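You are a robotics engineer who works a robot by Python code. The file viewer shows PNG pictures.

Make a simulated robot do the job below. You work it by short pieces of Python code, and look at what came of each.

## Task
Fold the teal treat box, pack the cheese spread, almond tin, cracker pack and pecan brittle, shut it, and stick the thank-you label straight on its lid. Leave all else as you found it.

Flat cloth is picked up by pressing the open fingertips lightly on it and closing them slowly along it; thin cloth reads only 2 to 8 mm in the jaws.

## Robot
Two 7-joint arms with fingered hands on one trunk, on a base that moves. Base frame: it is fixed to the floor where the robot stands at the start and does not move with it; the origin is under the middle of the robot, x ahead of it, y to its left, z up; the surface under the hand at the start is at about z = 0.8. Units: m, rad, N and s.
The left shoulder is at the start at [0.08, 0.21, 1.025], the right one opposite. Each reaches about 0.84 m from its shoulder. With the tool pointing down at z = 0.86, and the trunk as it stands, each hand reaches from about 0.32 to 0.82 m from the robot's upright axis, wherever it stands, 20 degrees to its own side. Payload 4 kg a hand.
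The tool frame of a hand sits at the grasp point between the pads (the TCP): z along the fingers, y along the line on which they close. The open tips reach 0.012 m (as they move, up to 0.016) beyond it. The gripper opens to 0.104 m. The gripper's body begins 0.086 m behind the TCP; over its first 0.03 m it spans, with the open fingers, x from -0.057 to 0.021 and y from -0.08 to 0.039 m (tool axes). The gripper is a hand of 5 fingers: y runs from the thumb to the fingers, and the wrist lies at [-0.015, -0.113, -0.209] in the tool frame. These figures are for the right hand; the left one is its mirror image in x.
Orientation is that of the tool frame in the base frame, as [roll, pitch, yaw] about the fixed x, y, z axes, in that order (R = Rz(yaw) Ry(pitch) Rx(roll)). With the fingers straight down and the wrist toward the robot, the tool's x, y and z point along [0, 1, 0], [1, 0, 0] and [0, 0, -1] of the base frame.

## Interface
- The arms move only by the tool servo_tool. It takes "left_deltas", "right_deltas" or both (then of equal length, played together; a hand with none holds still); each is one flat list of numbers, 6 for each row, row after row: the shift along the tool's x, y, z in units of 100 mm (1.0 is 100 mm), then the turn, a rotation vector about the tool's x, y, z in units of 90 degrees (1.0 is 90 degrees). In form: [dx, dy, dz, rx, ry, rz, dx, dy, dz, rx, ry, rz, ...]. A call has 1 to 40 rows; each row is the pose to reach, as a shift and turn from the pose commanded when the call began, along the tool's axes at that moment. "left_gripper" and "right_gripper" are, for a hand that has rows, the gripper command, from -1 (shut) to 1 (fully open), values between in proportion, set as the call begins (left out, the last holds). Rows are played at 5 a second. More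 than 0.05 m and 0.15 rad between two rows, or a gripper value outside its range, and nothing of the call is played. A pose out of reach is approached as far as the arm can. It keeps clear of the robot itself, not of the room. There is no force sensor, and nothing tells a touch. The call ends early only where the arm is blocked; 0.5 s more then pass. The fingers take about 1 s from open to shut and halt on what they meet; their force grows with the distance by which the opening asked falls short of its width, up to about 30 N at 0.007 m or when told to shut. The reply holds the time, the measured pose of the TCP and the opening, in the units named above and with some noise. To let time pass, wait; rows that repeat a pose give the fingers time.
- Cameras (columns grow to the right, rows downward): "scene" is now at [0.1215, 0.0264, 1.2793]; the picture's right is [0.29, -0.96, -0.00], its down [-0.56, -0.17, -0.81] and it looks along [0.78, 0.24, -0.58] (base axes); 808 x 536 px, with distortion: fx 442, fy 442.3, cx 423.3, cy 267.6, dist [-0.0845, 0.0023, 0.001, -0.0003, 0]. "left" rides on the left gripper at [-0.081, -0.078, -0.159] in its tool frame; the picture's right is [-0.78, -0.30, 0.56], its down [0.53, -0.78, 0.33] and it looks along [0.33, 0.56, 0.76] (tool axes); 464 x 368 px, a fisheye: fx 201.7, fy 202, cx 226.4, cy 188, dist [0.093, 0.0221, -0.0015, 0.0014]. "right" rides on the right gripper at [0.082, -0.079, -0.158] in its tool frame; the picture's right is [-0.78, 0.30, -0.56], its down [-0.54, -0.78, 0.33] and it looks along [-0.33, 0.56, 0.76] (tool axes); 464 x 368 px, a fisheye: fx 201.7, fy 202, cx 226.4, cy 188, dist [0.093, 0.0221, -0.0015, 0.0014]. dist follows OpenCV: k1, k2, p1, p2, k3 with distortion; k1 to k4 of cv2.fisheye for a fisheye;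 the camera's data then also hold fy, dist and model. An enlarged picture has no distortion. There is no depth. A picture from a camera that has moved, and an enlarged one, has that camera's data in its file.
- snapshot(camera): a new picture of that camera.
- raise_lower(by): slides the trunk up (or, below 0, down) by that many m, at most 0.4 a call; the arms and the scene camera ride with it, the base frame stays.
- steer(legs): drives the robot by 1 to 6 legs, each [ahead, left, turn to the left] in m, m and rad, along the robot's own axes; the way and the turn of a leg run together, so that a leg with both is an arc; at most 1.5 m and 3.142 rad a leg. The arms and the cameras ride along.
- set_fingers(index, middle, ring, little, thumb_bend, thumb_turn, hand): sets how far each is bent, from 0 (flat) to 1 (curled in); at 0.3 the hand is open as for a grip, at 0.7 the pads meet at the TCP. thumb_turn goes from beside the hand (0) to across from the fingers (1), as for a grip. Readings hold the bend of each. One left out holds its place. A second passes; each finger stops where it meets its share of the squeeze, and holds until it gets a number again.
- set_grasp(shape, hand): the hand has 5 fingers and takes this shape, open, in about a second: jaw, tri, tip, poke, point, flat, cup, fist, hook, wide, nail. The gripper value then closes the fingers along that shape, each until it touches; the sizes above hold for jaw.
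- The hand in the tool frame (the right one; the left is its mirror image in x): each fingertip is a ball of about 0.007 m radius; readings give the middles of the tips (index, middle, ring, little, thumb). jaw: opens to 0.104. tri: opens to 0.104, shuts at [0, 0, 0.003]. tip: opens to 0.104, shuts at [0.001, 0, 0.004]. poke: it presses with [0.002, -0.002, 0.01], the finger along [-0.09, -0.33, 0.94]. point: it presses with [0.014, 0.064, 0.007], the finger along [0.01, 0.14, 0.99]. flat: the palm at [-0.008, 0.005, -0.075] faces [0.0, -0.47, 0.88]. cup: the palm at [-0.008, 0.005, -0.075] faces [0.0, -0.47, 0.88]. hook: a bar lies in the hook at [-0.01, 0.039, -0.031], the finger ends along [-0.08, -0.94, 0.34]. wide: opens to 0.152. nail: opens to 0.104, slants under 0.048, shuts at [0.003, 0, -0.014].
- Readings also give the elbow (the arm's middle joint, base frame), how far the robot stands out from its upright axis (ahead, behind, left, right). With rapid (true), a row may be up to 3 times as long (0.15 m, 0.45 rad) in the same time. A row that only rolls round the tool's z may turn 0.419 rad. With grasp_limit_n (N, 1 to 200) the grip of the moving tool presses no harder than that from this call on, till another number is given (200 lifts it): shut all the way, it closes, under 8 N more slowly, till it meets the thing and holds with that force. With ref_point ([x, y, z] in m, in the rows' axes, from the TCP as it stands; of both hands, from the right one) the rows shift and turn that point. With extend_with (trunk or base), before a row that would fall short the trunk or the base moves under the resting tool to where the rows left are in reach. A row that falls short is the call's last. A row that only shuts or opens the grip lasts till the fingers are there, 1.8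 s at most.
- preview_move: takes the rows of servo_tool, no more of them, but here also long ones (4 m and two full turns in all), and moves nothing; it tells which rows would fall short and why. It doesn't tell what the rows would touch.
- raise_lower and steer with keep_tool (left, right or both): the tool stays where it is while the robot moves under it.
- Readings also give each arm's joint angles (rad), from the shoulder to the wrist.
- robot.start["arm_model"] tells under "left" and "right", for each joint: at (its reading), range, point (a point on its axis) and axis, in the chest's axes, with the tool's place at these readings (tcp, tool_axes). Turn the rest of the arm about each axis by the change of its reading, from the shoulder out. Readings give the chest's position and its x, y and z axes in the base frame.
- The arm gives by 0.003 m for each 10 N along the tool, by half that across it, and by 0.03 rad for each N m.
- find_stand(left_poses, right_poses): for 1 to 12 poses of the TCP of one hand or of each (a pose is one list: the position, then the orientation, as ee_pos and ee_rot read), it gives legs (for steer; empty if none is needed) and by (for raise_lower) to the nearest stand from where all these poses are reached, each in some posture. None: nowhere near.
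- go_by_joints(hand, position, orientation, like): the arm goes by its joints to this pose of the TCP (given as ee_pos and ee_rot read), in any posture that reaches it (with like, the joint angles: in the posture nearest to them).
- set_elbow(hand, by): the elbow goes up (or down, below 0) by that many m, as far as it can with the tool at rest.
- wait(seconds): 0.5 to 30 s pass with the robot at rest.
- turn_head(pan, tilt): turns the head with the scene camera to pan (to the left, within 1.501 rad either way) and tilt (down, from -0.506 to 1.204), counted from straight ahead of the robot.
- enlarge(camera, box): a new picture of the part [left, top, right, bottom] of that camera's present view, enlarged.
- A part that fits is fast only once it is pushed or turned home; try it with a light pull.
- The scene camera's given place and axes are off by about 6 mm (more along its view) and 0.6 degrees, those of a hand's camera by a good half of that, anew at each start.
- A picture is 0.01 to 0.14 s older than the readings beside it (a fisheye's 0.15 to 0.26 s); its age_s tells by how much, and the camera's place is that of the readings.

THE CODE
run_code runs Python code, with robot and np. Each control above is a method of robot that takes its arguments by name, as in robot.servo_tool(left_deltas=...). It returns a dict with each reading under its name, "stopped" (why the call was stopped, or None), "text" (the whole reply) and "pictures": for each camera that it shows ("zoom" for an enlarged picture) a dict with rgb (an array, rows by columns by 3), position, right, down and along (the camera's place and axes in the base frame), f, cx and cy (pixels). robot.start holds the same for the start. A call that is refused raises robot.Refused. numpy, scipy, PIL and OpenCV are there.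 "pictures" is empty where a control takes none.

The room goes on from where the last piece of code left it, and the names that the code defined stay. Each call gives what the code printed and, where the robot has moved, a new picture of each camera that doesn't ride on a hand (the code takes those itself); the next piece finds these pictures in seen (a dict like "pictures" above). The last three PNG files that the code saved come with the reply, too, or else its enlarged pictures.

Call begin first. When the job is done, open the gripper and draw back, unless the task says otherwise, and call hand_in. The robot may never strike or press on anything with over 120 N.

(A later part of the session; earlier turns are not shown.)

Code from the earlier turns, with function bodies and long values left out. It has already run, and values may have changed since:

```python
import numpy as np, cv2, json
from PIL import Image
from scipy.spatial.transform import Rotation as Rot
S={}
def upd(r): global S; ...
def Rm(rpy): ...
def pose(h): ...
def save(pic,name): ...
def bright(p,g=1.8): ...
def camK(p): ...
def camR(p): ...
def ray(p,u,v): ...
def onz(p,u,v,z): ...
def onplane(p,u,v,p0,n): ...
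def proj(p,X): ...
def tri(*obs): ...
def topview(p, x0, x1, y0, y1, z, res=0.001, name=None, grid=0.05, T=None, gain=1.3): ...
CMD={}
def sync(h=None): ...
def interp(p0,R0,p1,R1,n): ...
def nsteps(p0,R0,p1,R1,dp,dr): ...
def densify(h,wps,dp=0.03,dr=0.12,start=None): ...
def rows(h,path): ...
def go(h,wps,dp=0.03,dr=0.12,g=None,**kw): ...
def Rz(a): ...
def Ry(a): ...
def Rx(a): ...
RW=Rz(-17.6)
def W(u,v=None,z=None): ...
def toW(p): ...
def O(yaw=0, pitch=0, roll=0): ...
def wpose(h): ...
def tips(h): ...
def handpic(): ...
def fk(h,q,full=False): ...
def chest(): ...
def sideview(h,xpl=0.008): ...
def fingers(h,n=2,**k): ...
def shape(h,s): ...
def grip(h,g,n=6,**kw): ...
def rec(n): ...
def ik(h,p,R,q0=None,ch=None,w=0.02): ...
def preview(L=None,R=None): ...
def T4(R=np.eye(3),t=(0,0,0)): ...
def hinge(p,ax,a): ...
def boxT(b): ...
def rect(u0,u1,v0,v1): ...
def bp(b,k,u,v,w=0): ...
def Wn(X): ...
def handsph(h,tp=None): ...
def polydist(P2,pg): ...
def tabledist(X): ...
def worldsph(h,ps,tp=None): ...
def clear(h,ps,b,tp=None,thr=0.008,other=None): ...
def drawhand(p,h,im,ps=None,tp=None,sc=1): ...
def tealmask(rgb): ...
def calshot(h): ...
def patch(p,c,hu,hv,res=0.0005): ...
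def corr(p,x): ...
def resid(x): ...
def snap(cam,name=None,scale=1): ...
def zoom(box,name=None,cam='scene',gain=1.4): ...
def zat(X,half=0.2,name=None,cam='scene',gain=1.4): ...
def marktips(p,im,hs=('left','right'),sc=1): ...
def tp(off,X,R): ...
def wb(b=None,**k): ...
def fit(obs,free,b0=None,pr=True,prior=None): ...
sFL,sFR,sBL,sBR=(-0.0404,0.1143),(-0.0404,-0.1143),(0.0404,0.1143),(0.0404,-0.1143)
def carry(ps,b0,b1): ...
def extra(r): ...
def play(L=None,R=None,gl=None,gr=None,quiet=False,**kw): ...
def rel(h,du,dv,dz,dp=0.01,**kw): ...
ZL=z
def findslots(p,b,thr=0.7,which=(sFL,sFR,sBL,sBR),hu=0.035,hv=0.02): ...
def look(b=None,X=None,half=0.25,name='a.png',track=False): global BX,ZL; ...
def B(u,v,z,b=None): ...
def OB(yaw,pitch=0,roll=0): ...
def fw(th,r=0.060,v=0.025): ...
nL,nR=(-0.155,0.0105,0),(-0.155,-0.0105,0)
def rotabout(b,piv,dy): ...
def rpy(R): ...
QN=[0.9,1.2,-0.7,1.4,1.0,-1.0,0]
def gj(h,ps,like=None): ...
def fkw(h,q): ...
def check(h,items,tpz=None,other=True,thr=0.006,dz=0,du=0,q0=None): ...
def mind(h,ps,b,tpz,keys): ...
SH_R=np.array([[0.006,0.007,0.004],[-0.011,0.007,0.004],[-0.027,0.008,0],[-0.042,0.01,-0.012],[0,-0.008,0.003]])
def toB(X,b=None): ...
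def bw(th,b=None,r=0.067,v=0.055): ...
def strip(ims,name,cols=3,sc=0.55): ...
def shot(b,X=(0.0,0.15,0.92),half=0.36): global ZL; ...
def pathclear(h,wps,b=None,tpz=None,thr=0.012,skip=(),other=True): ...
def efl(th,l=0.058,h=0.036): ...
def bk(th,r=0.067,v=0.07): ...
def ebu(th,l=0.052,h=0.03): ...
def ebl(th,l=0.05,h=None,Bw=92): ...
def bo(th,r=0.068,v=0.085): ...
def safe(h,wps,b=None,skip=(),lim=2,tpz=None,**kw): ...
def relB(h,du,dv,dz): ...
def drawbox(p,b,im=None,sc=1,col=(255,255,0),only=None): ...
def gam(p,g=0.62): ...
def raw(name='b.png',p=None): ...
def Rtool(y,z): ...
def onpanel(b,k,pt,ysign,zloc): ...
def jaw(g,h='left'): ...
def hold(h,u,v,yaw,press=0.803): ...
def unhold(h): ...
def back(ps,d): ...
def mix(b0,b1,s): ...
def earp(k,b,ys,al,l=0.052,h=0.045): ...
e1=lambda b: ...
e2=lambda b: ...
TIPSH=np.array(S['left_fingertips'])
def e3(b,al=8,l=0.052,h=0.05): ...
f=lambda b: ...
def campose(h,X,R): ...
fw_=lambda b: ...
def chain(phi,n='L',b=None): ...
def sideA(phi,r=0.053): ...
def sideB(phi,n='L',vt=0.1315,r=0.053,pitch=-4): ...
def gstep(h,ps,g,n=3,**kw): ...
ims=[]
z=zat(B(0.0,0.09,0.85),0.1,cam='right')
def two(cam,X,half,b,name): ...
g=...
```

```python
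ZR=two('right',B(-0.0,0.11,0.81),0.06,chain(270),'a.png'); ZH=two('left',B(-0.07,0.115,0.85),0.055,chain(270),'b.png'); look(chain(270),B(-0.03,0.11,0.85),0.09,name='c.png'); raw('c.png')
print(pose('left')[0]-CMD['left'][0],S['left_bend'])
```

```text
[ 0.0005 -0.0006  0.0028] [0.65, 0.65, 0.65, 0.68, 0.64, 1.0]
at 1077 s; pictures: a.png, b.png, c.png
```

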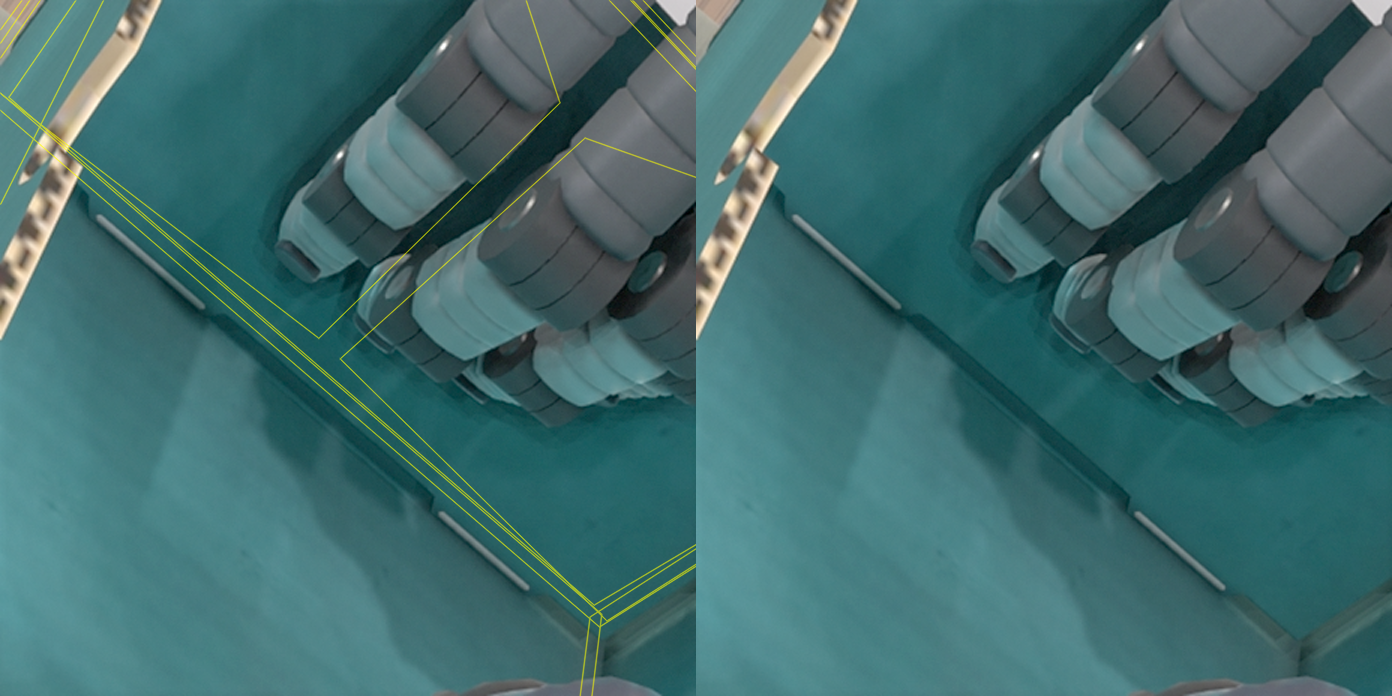

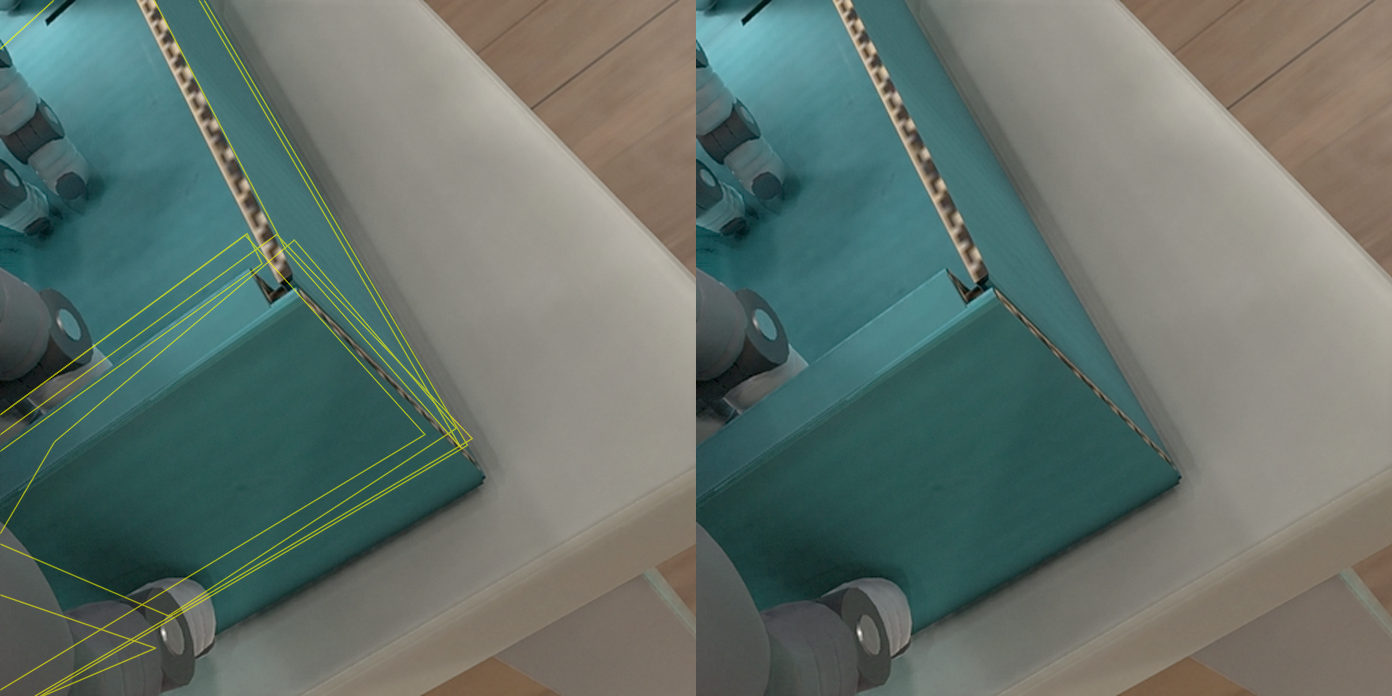

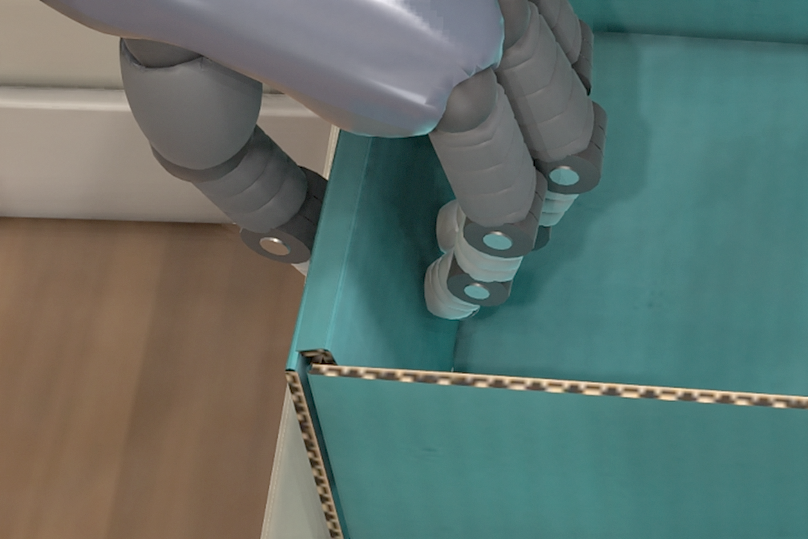

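```python
for uv in [(98,217),(203,307),(440,514),(526,588)]: print(toB(toW(onz(ZR,uv[0]/1.5,uv[1]/1.5,0.8045))))
for uv in [(298,289),(252,270)]: print('top',toB(toW(onz(ZH,uv[0]/1.5,uv[1]/1.5,0.8875))))
print('bottom',toB(toW(onz(ZH,484/1.5,482/1.5,0.8005))))
grip('left',-1,n=8,grasp_limit_n=200); upd(robot.wait(seconds=1)); print(S['left_finger_gap'],toB(tips('left')))
ZR=two('right',B(-0.0,0.11,0.81),0.06,chain(270),'a.png')
```

```text
[[-0.0486  0.107   0.8045]]
[[-0.0253  0.107   0.8045]]
[[0.0326 0.106  0.8045]]
[[0.0555 0.1059 0.8045]]
top [[-0.0781  0.1313  0.8875]]
top [[-0.0738  0.124   0.8875]]
bottom [[-0.0756  0.126   0.8005]]
0.0087 [[-0.0225  0.1136  0.8298]
 [-0.0059  0.1121  0.8305]
 [ 0.0101  0.1119  0.8333]
 [ 0.0257  0.1124  0.8453]
 [-0.0168  0.1307  0.8293]]
at 1084 s; pictures: scene, a.png
```

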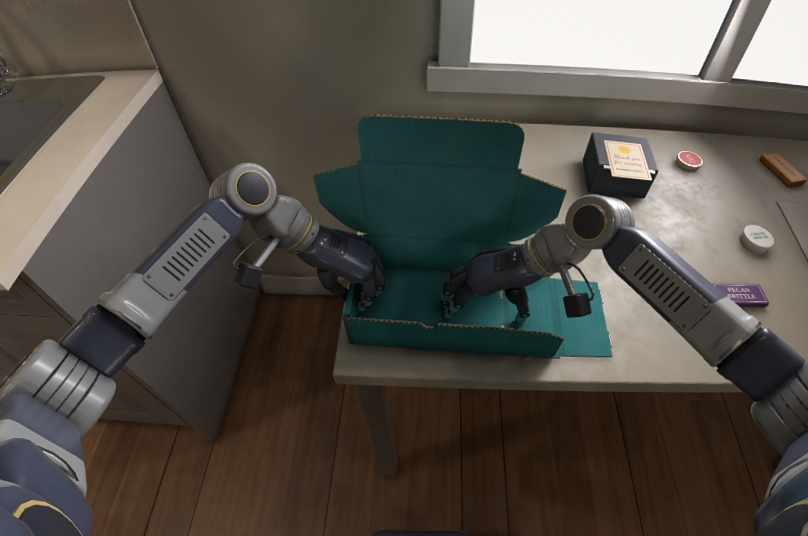

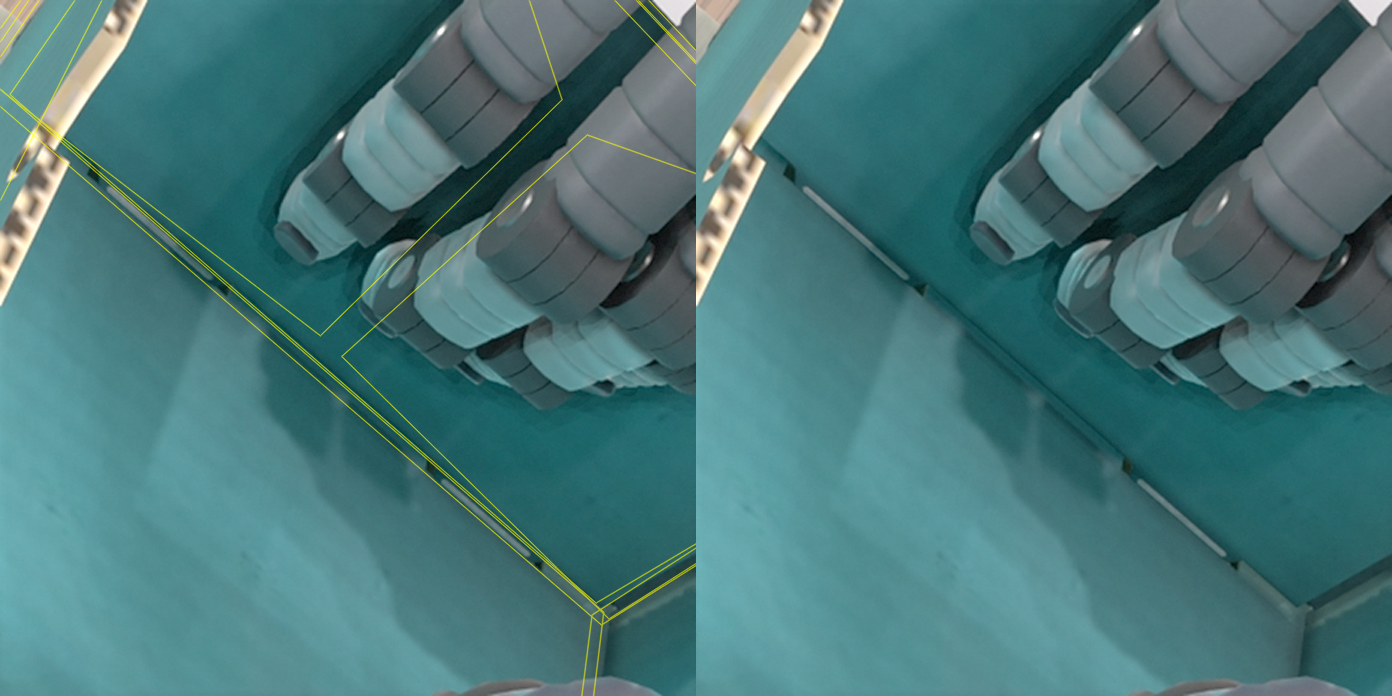

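```python
p,R=CMD['left']; gstep('left',(p+RW@np.array([0,0.002,0]),R),-0.65,5); gstep('left',CMD['left'],-0.3,5); upd(robot.wait(seconds=1))
BX=chain(270); BX.update(eFL=90,eBL=90)
ZR=two('right',B(-0.0,0.11,0.81),0.06,BX,'b.png')
rel('left',0,0,0.10,dp=0.015); safe('left',[(W(-0.10,0.36,1.02),O(-60,0))])
look(X=(0.0,0.11,0.9),half=0.33); raw('c.png',zat(B(0,0.1,0.84),0.13))
```

```text
left err mm [-1.1  2.5 -2. ] rot deg [ 0.4  0.  -0.4] gap 0.0365
left err mm [-1.5  1.6 -0.9] rot deg [ 0.2 -0.3 -0.3] gap 0.0365
at 1101 s; pictures: scene, b.png, a.png, c.png
```

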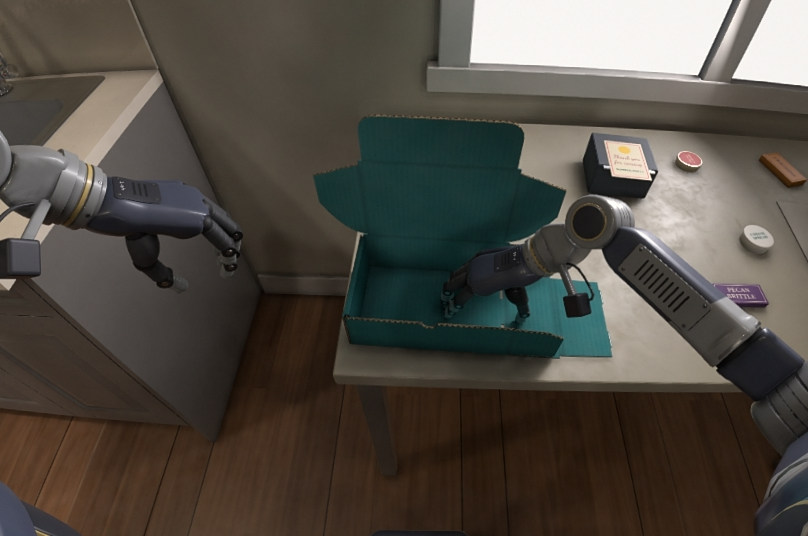

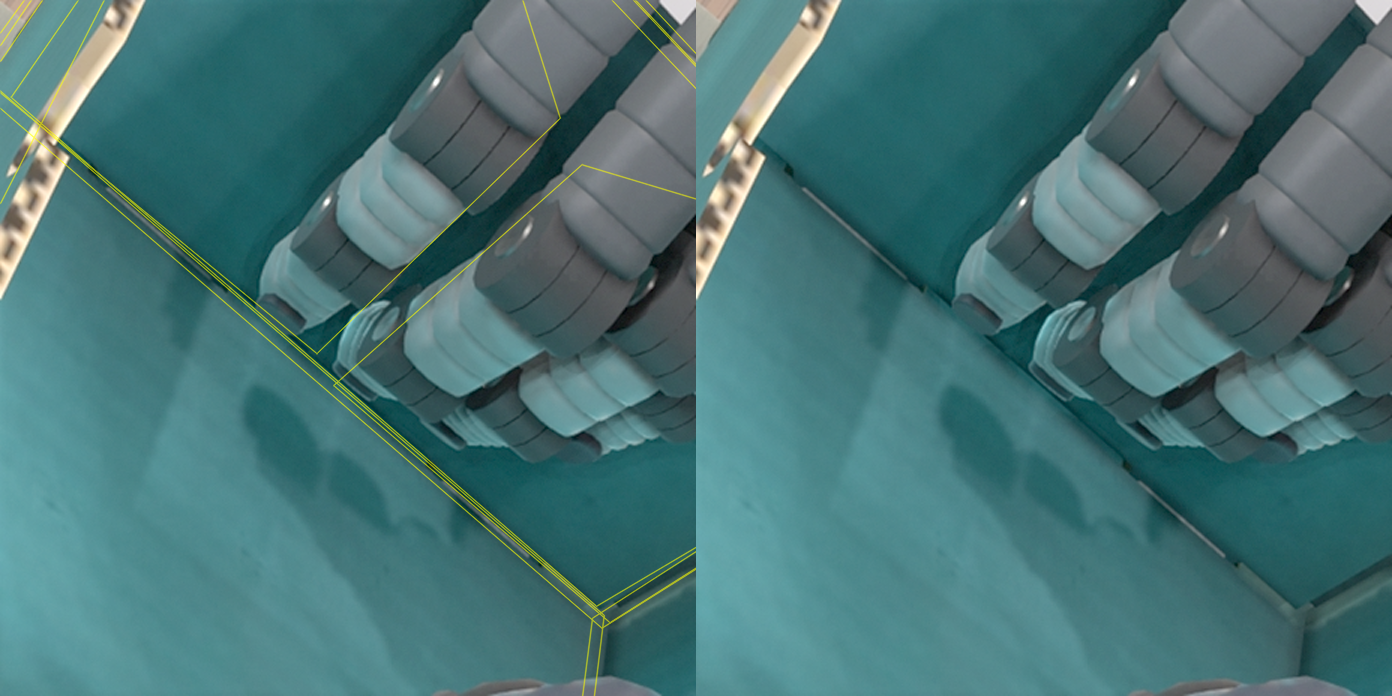

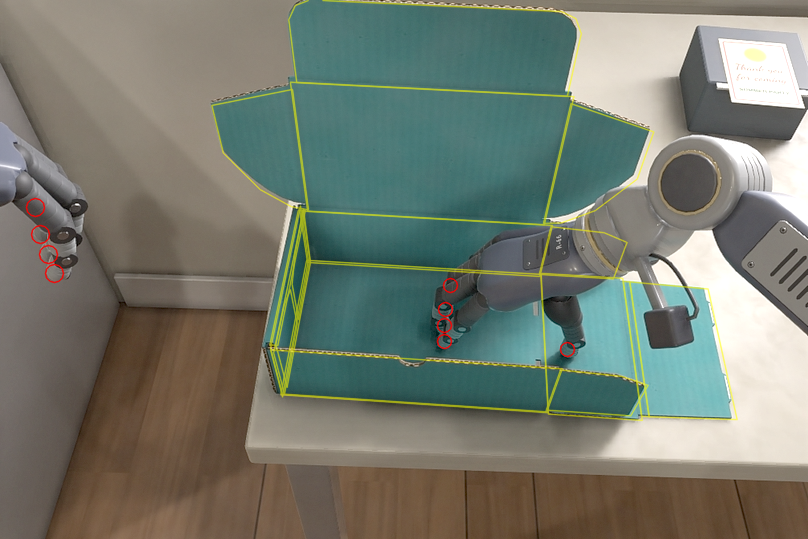

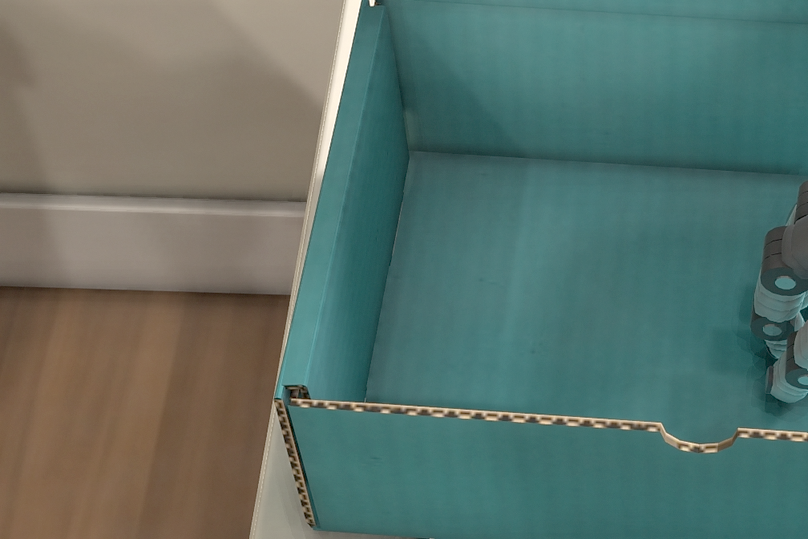

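```python
unhold('right'); safe('right',[(W(-0.08,-0.22,1.0),O(50,0))])
look(X=(0.0,0.08,0.9),half=0.33,track=False); raw()
```

```text
right err mm [-5.  -1.8  0.3] rot deg [-0.1 -0.5  0.1] gap 0.102
at 1109 s; pictures: scene, a.png, b.png
```

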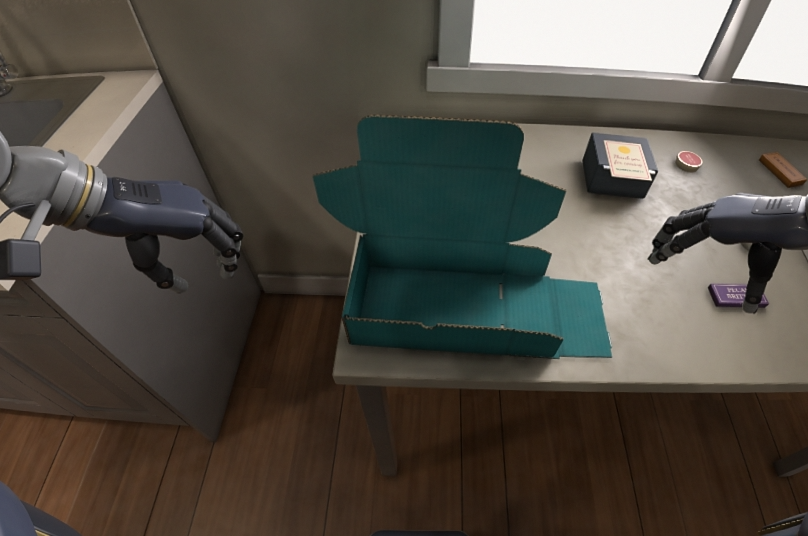

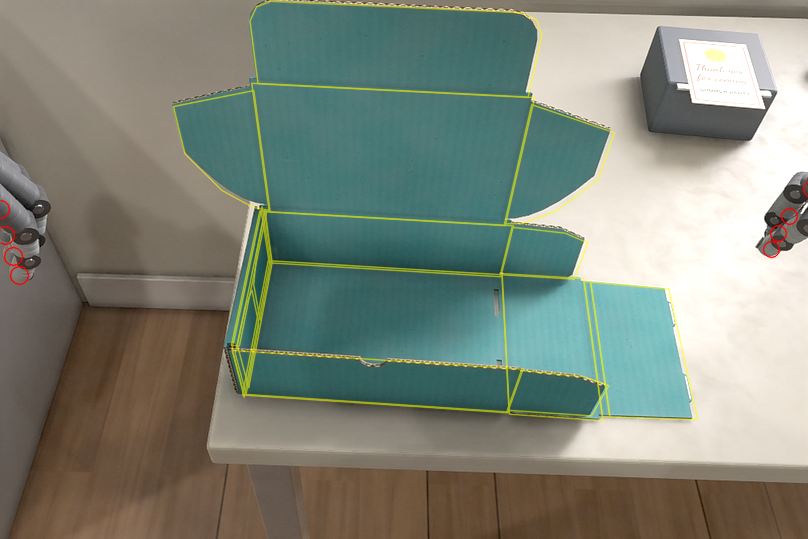

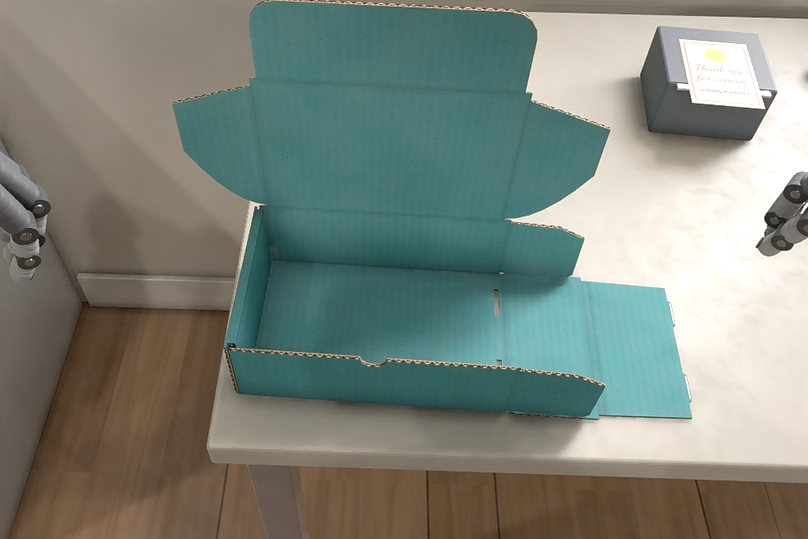

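```python
def hinge(p,ax,a):
    R=Rot.from_rotvec(np.array(ax,float)*np.radians(a)).as_matrix(); p=np.array(p,float)+[0,0,0.001]; return T4(R,p-R@p)
BX=fit([(ZL,'base',sBR,(496,303)),(ZL,'bR',(0.071,-0.283),(665,289)),(ZL,'bR',(-0.071,-0.283),(691,417)),(ZL,'sR',(-0.078,-0.2),(599,418)),(ZL,'sR',(0.078,-0.2),(580,278)),(ZL,'lid',(0.304,0.11,0),(250,78)),(ZL,'lid',(0.304,-0.11,0),(530,93)),(ZL,'wR',(0.273,-0.179,0),(609,129)),(ZL,'wL',(0.273,0.179,0),(173,103)),(ZL,'eBR',(0.137,-0.19,0),(584,238)),(ZL,'eBR',(0.08,-0.19,0),(572,275)),(ZL,'eFR',(-0.137,-0.19,0),(604,384)),(ZL,'F',nL,(359,357)),(ZL,'F',nR,(386,359)),(ZL,'B',(0.155,-0.1175,0),(512,220)),(ZL,'sL',(-0.078,0.2,0),(226,348))],['u','v','yaw','B','lid','F','wR','wL','eFR','eBR','sL'],BX)
hold('left',-0.02,0.025,-82)
for al in (45,):
    check('right',[(e,earp('eBR',wb(eBR=e),-1,al,0.052,0.047),wb(eBR=e)) for e in (0,40,70,86)],jaw(-0.4,'right'),q0=QN)
check('right',[(e,earp('eBR',wb(eBR=e),1,44,0.054,0.045),wb(eBR=e)) for e in (58,90,122)],jaw(-0.4,'right'),q0=QN)
```

```text
{'u': 0.0036, 'v': 0.0987, 'yaw': -3.7631, 'B': 88.7925, 'lid': 1.4259, 'F': 89.756, 'wR': 1.1783, 'wL': -2.2539, 'eFR': 0.5841, 'eBR': 0.0538, 'sL': 90.5613} res [-0. -0.  0. -1.  3.  1.  0.  1.  0. -1. -1.  0.  1. -0.  1. -0. -3. -1.  0. -0. -1.  0.  1. -0.  0.  0. -1. -0. -2.  0.  0. -2.]
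left err mm [0.1 0.1 7.8] rot deg [-1.6 -0.6  0.1] gap 0.1001
0 ik 0.000 [ 0.9  0.6 -0.9  1.4  1.1 -1.1  0.2] elb [-0.34 -0.22  0.92] {}
40 ik 0.000 [ 0.8  0.1 -0.9  1.9  0.  -1.   1.1] elb [-0.43 -0.11  0.87] {}
70 ik 0.000 [ 0.5  0.2 -1.   1.8 -0.7 -1.4  2.1] elb [-0.39 -0.13  0.88] {}
86 ik 0.000 [ 0.2  0.4 -1.   1.6 -0.6 -1.8  2.4] elb [-0.31 -0.14  0.9 ] {'palm-F': 0, 'palm-eFR': 0}
58 ik 0.000 [ 0.9  0.7 -1.   1.4  1.5 -1.4 -2.2] elb [-0.32 -0.25  0.94] {}
90 ik 0.000 [ 1.2  0.5 -1.4  1.8  0.9 -1.  -1.5] elb [-0.38 -0.24  0.91] {'i-other.m': 25}
122 ik 0.000 [ 0.8  0.5 -1.4  1.8 -0.  -1.1 -0.4] elb [-0.34 -0.2   0.91] {'i-other.l': 7}
at 1119 s; pictures: scene
```

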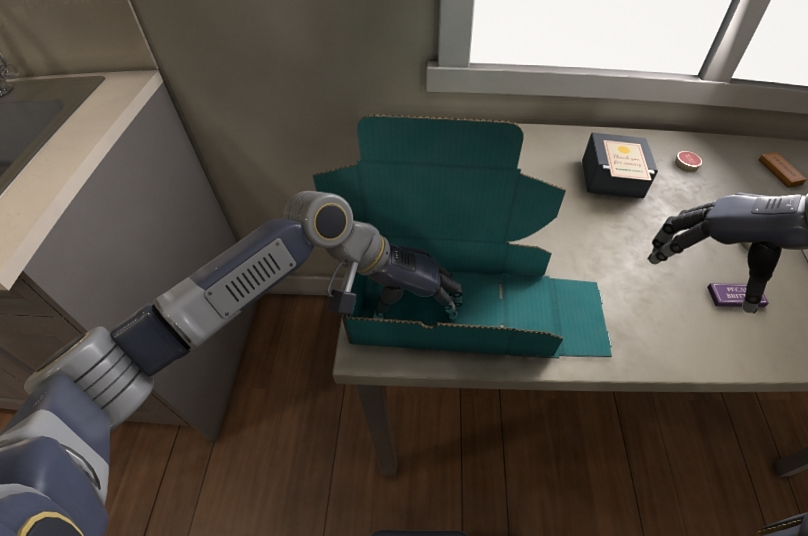

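```python
grip('right',-0.3,n=6)
e1=lambda b: earp('eBR',b,-1,41,l=0.052,h=0.048)
safe('right',[back(e1(BX),0.12),back(e1(BX),0.05),e1(BX)]); upd(robot.wait(seconds=0.5))
ims=[shot(BX,B(0.03,-0.12,0.86),0.2)]
grip('right',-1,n=7,grasp_limit_n=12)
BT=wb(eBR=84,B=87.5)
path=[e1(mix(BX,BT,s)) for s in np.linspace(0,1,28)[1:]]; t=preview(R=path); print(t[:200]); assert t.startswith('every')
go('right',path,dp=0.01); upd(robot.wait(seconds=1)); ims.append(shot(BT,B(0.03,-0.12,0.86),0.2))
BT2=wb(BT,eBR=56); go('right',[e1(mix(BT,BT2,s)) for s in np.linspace(0,1,10)[1:]],dp=0.01)
grip('right',-0.3,n=7); BX=BT2
safe('right',[back(CMD['right'],0.09),(W(-0.05,-0.2,1.02),O(50,0))],lim=-1)
ims.append(shot(BX,B(0.03,-0.12,0.86),0.2)); strip(ims,'a.png',2,0.8)
```

```text
right err mm [-0.8 -0.9  0.9] rot deg [ 0.1 -0.2 -0. ] gap 0.0372
every row is in reach
right fingertips at the last pose, as now bent (base frame): [[0.889, 0.152, 0.853], [0.878, 0.156, 0.843], [0.864, 0.162, 0.835], [0.844, 0.168, 0.835], [0.888, 0.167, 0.851]]
right err mm [ 0.2  0.3 -0.2] rot deg [-0.2 -0.4  0.5] gap 0.0
right err mm [-1.4 -0.1 -0. ] rot deg [-0.4 -0.5  0.2] gap 0.0
right err mm [-3.3 -1.   0.1] rot deg [-0.  -0.1 -0. ] gap 0.0367
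at 1154 s; pictures: scene, a.png
```

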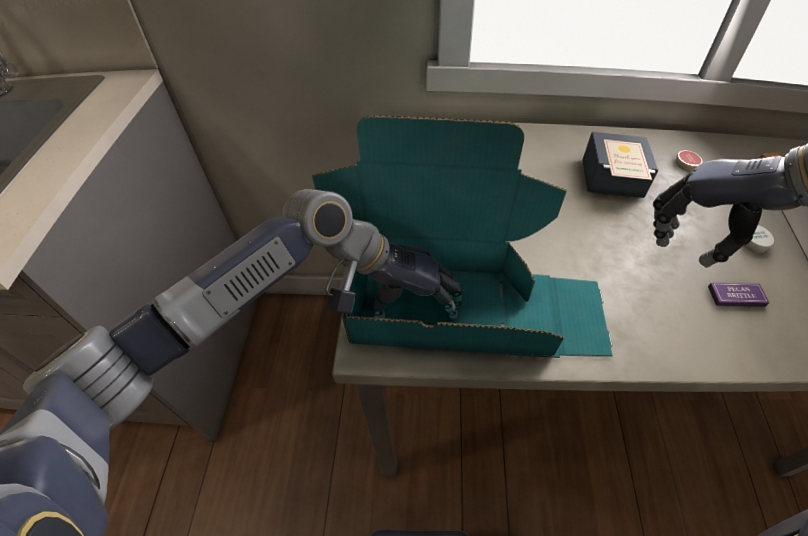

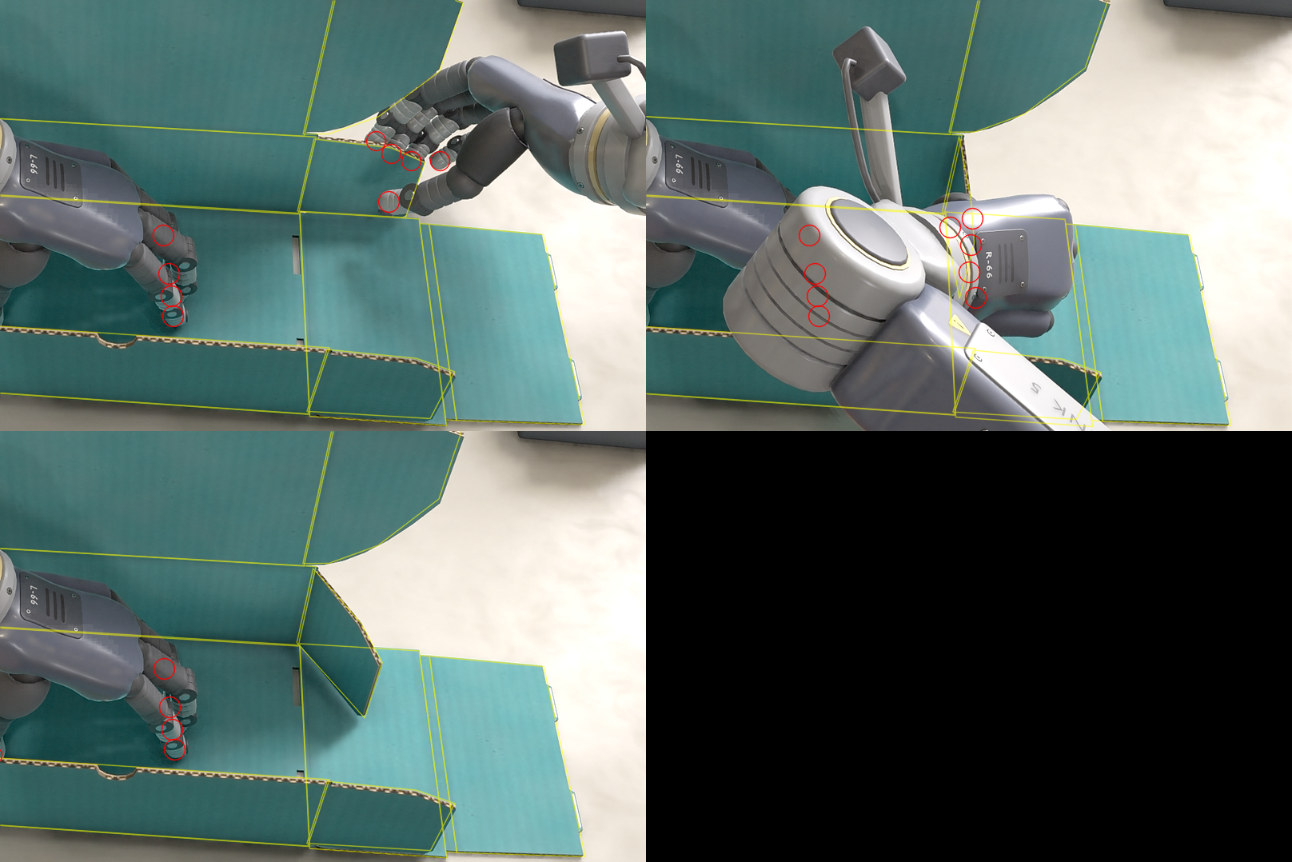

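```python
e2=lambda b: earp('eBR',b,1,44,l=0.054,h=0.046)
safe('right',[(W(-0.02,-0.13,1.0),O(90,0,20)),back(e2(BX),0.09),back(e2(BX),0.04),e2(BX)]); upd(robot.wait(seconds=0.5))
grip('right',-1,n=7,grasp_limit_n=12)
BT=wb(eBR=120,B=87.5); print(clear('right',e2(BT),BT,SH_R,0.01,worldsph('left',CMD['left'])))
path=[e2(mix(BX,BT,s)) for s in np.linspace(0,1,22)[1:]]; t=preview(R=path); assert t.startswith('every'),t
go('right',path,dp=0.01); upd(robot.wait(seconds=1)); ims=[shot(BT,B(0.03,-0.12,0.86),0.2)]
BT2=wb(BT,eBR=90); go('right',[e2(mix(BT,BT2,s)) for s in np.linspace(0,1,10)[1:]],dp=0.01)
grip('right',-0.4,n=7); BX=BT2
safe('right',[back(CMD['right'],0.08),(W(-0.10,-0.16,1.0),O(50,0))],lim=-1)
ims.append(shot(BX,B(0.03,-0.12,0.86),0.2)); strip(ims,'a.png',2,0.8)
shape('right','tip'); upd(robot.wait(seconds=1.5)); grip('right',-0.35,n=7)
def e3(b,al=3,l=0.052,h=0.05):
    e=b['eFR']; return earp('eFR',b,1,al,l,h)[0],earp('eFR',wb(b,eFR=min(e,100)+0.5*max(0,e-100)),1,al,l,h)[1]
check('right',[(e,e3(wb(eFR=e)),wb(eFR=e)) for e in (0,50,70,90,110,122)],TIPSH*[-1,1,1],thr=0.008)
```

```text
right err mm [-0.8 -0.3 -0.4] rot deg [-0.2 -0.5  0.1] gap 0.0367
{'l-eBR': 6, 't-eBR': -1, 'r-eBR': -1, 'm-eBR': -2, 'i-eBR': -2, 'i-other.r': 17}
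right err mm [0.3 1.  1.3] rot deg [ 0.1 -0.3  0.3] gap 0.0007
right err mm [-0.2 -0.2  2. ] rot deg [-0.2 -0.2  0.2] gap 0.0002
right err mm [-2.1  1.7 -0.4] rot deg [ 0.1 -0.5  0.2] gap 0.03
0 ik 0.000 [ 1.4  0.5 -1.7  2.2  0.2 -1.5  0.6] elb [-0.41 -0.23  0.91] {'t-eFR': -5, 'i-eFR': -4}
50 ik 0.000 [ 1.1  0.8 -1.4  1.8  1.1 -1.2 -0.3] elb [-0.35 -0.3   0.97] {'t-eFR': -5, 'i-eFR': -4}
70 ik 0.000 [ 1.   0.9 -1.3  1.6  1.3 -1.3 -0.7] elb [-0.31 -0.29  0.98] {'t-eFR': -5, 'i-eFR': -4}
90 ik 0.000 [ 0.8  0.9 -1.2  1.4  1.4 -1.5 -1. ] elb [-0.27 -0.27  0.99] {'t-eFR': -5, 'i-eFR': -4}
110 ik 0.000 [ 0.6  0.9 -1.1  1.3  1.5 -1.6 -1.2] elb [-0.24 -0.25  0.99] {'t-eFR': -5, 'i-eFR': -4}
122 ik 0.000 [ 0.6  0.9 -1.1  1.3  1.5 -1.7 -1.3] elb [-0.23 -0.24  0.99] {'t-eFR': -4, 'i-eFR': -3}
at 1193 s; pictures: scene, a.png
```

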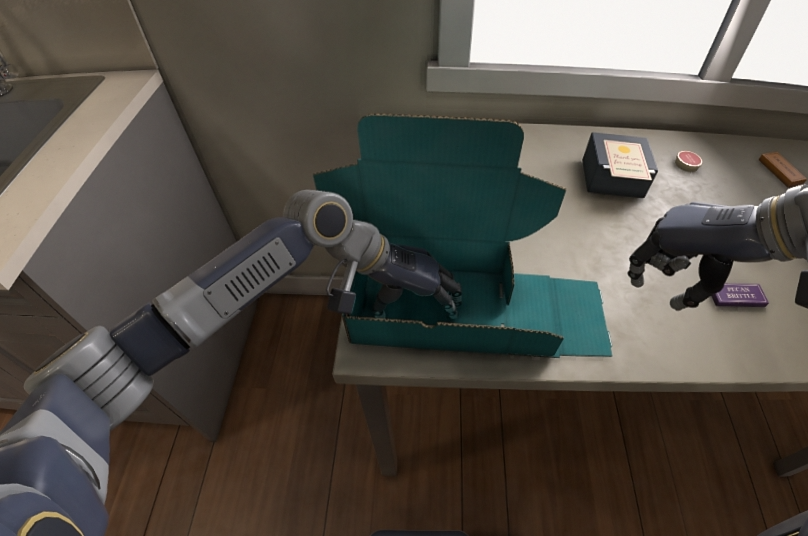

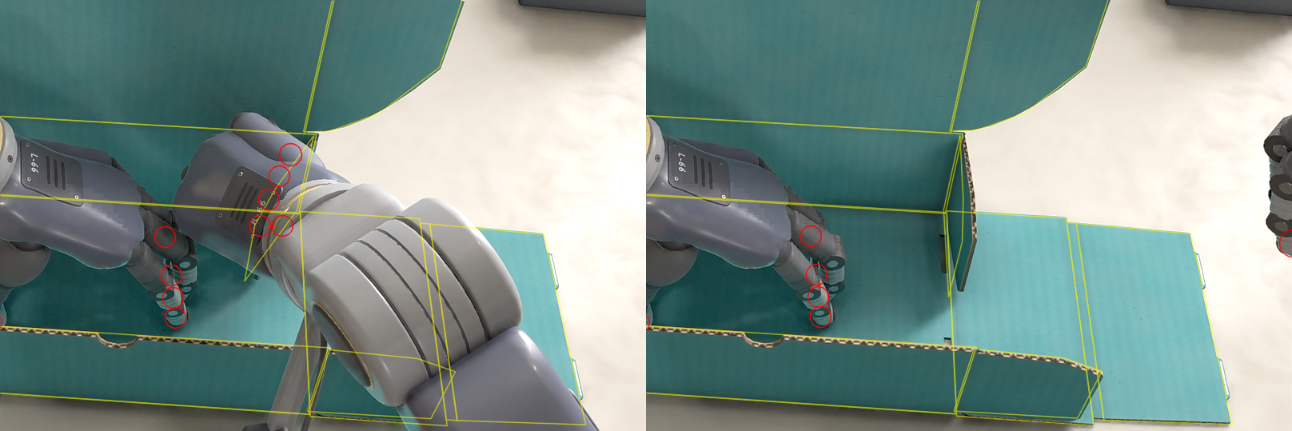

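```python
BX['eBR']=85
safe('right',[back(e3(BX),0.09),e3(BX)]); upd(robot.wait(seconds=0.5))
grip('right',-1,n=7,grasp_limit_n=12)
B1=wb(eFR=15,F=88); BT=wb(eFR=123,F=88)
path=[e3(mix(BX,B1,s)) for s in np.linspace(0,1,6)[1:]]+[e3(mix(B1,BT,s)) for s in np.linspace(0,1,35)[1:]]; t=preview(R=path); assert t.startswith('every'),t
go('right',path,dp=0.01); upd(robot.wait(seconds=1)); ims=[shot(BT,B(-0.03,-0.12,0.86),0.2)]
BT2=wb(BT,eFR=91); go('right',[e3(mix(BT,BT2,s)) for s in np.linspace(0,1,12)[1:]],dp=0.01)
grip('right',-0.4,n=7); BX=BT2
safe('right',[back(CMD['right'],0.07),(W(-0.10,-0.2,1.0),O(50,0))],lim=-1)
ims.append(shot(BX,B(-0.0,-0.12,0.86),0.2)); strip(ims,'a.png',2,0.8); raw('b.png',zat(B(0,-0.12,0.85),0.13))
shape('right','jaw'); upd(robot.wait(seconds=1));
```

```text
right err mm [ 1.9 -0.5 -0.8] rot deg [-0.1 -0.5 -0. ] gap 0.0327
right err mm [-1.5  1.   0.5] rot deg [-0.  -0.3  0.2] gap 0.0
right err mm [0.1 1.4 0.5] rot deg [ 0.2 -0.4 -0.1] gap 0.0
right err mm [-4.2  0.3 -2.6] rot deg [ 0.  -0.5 -0.2] gap 0.032
at 1230 s; pictures: scene, a.png, b.png
```

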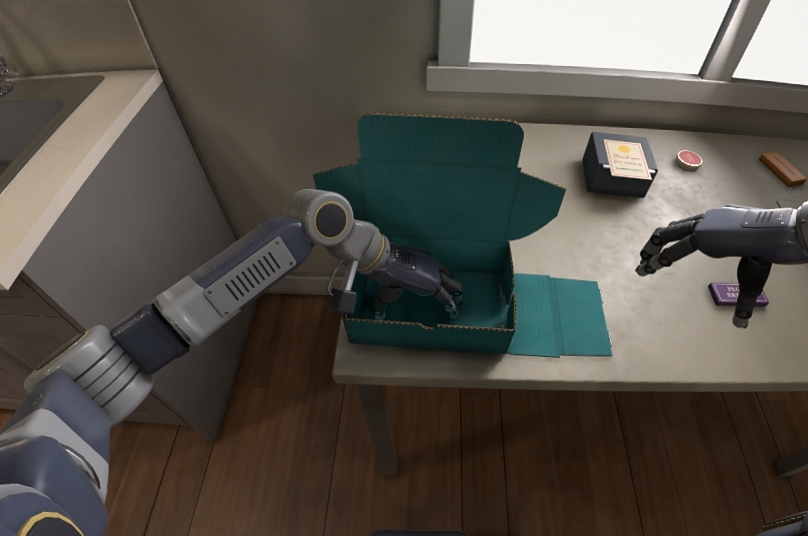

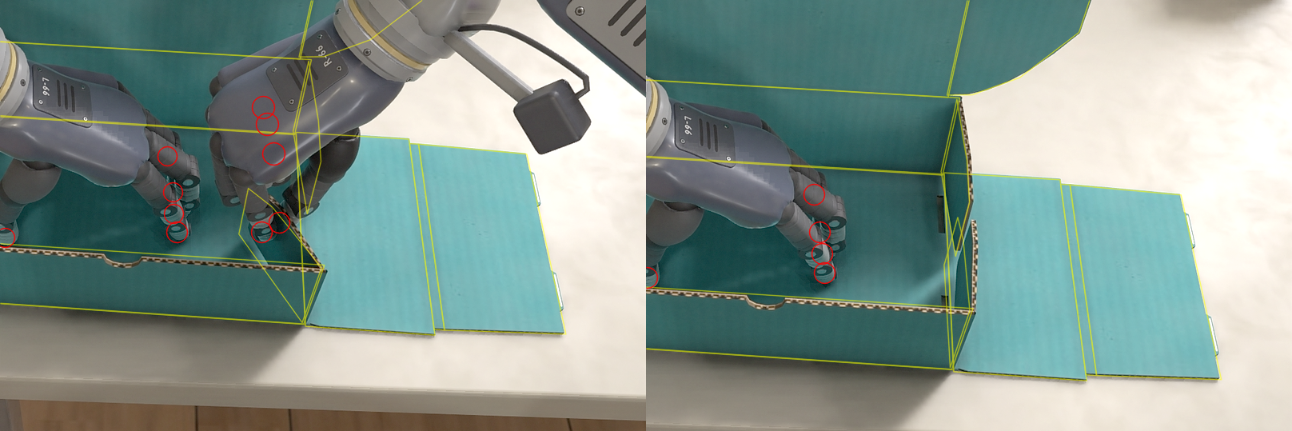

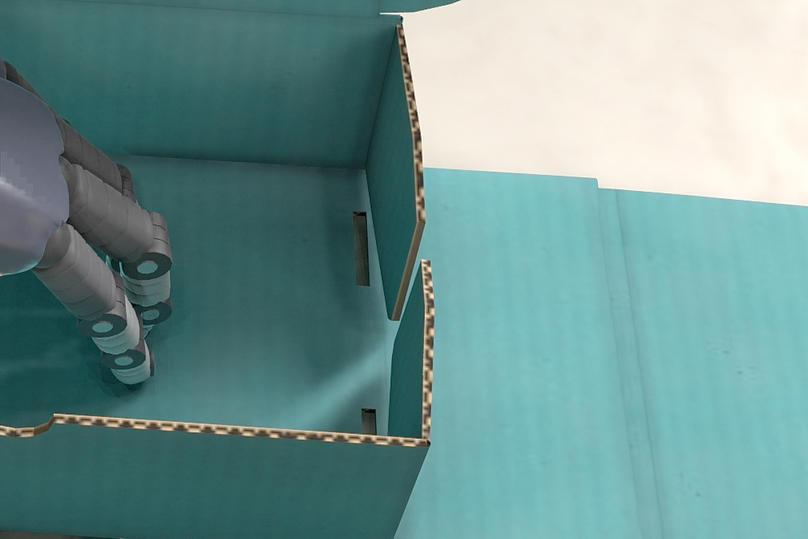

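```python
BX.update(eFR=85,F=86)
unhold('left'); grip('left',-0.1,n=5)
ps=(W(B(-0.015,0.1175,0.848)),OB(-90,0))
safe('left',[back(ps,0.09),ps]); upd(robot.wait(seconds=0.5)); grip('left',-1,n=7,grasp_limit_n=25); print(S['left_finger_gap'])
BT=wb(u=-0.03,v=0.075,yaw=-26)
t=preview(L=[carry(CMD['left'],BX,BT)]); assert t.startswith('every'),t
go('left',[carry(CMD['left'],BX,BT)],dp=0.006,dr=0.025); upd(robot.wait(seconds=2))
grip('left',-0.1,n=6); BX=BT; rel('left',0,0,0.09,dp=0.015); safe('left',[(W(-0.05,0.32,1.0),O(-80,0))])
look(X=(-0.05,0.03,0.88),half=0.33); raw()
```

```text
left err mm [ 0.3  1.  -0.5] rot deg [-0.1  0.  -0.1] gap 0.0469
0.0021
left err mm [ 1.7 -1.3 -0.9] rot deg [-0.2 -0.1  0.4] gap 0.0024
left err mm [-0.1 -0.  -1. ] rot deg [-0.1 -0.1  0.3] gap 0.0456
left err mm [-0.3  2.4  0. ] rot deg [-0.  -0.1  0.2] gap 0.0456
at 1257 s; pictures: scene, a.png, b.png
```

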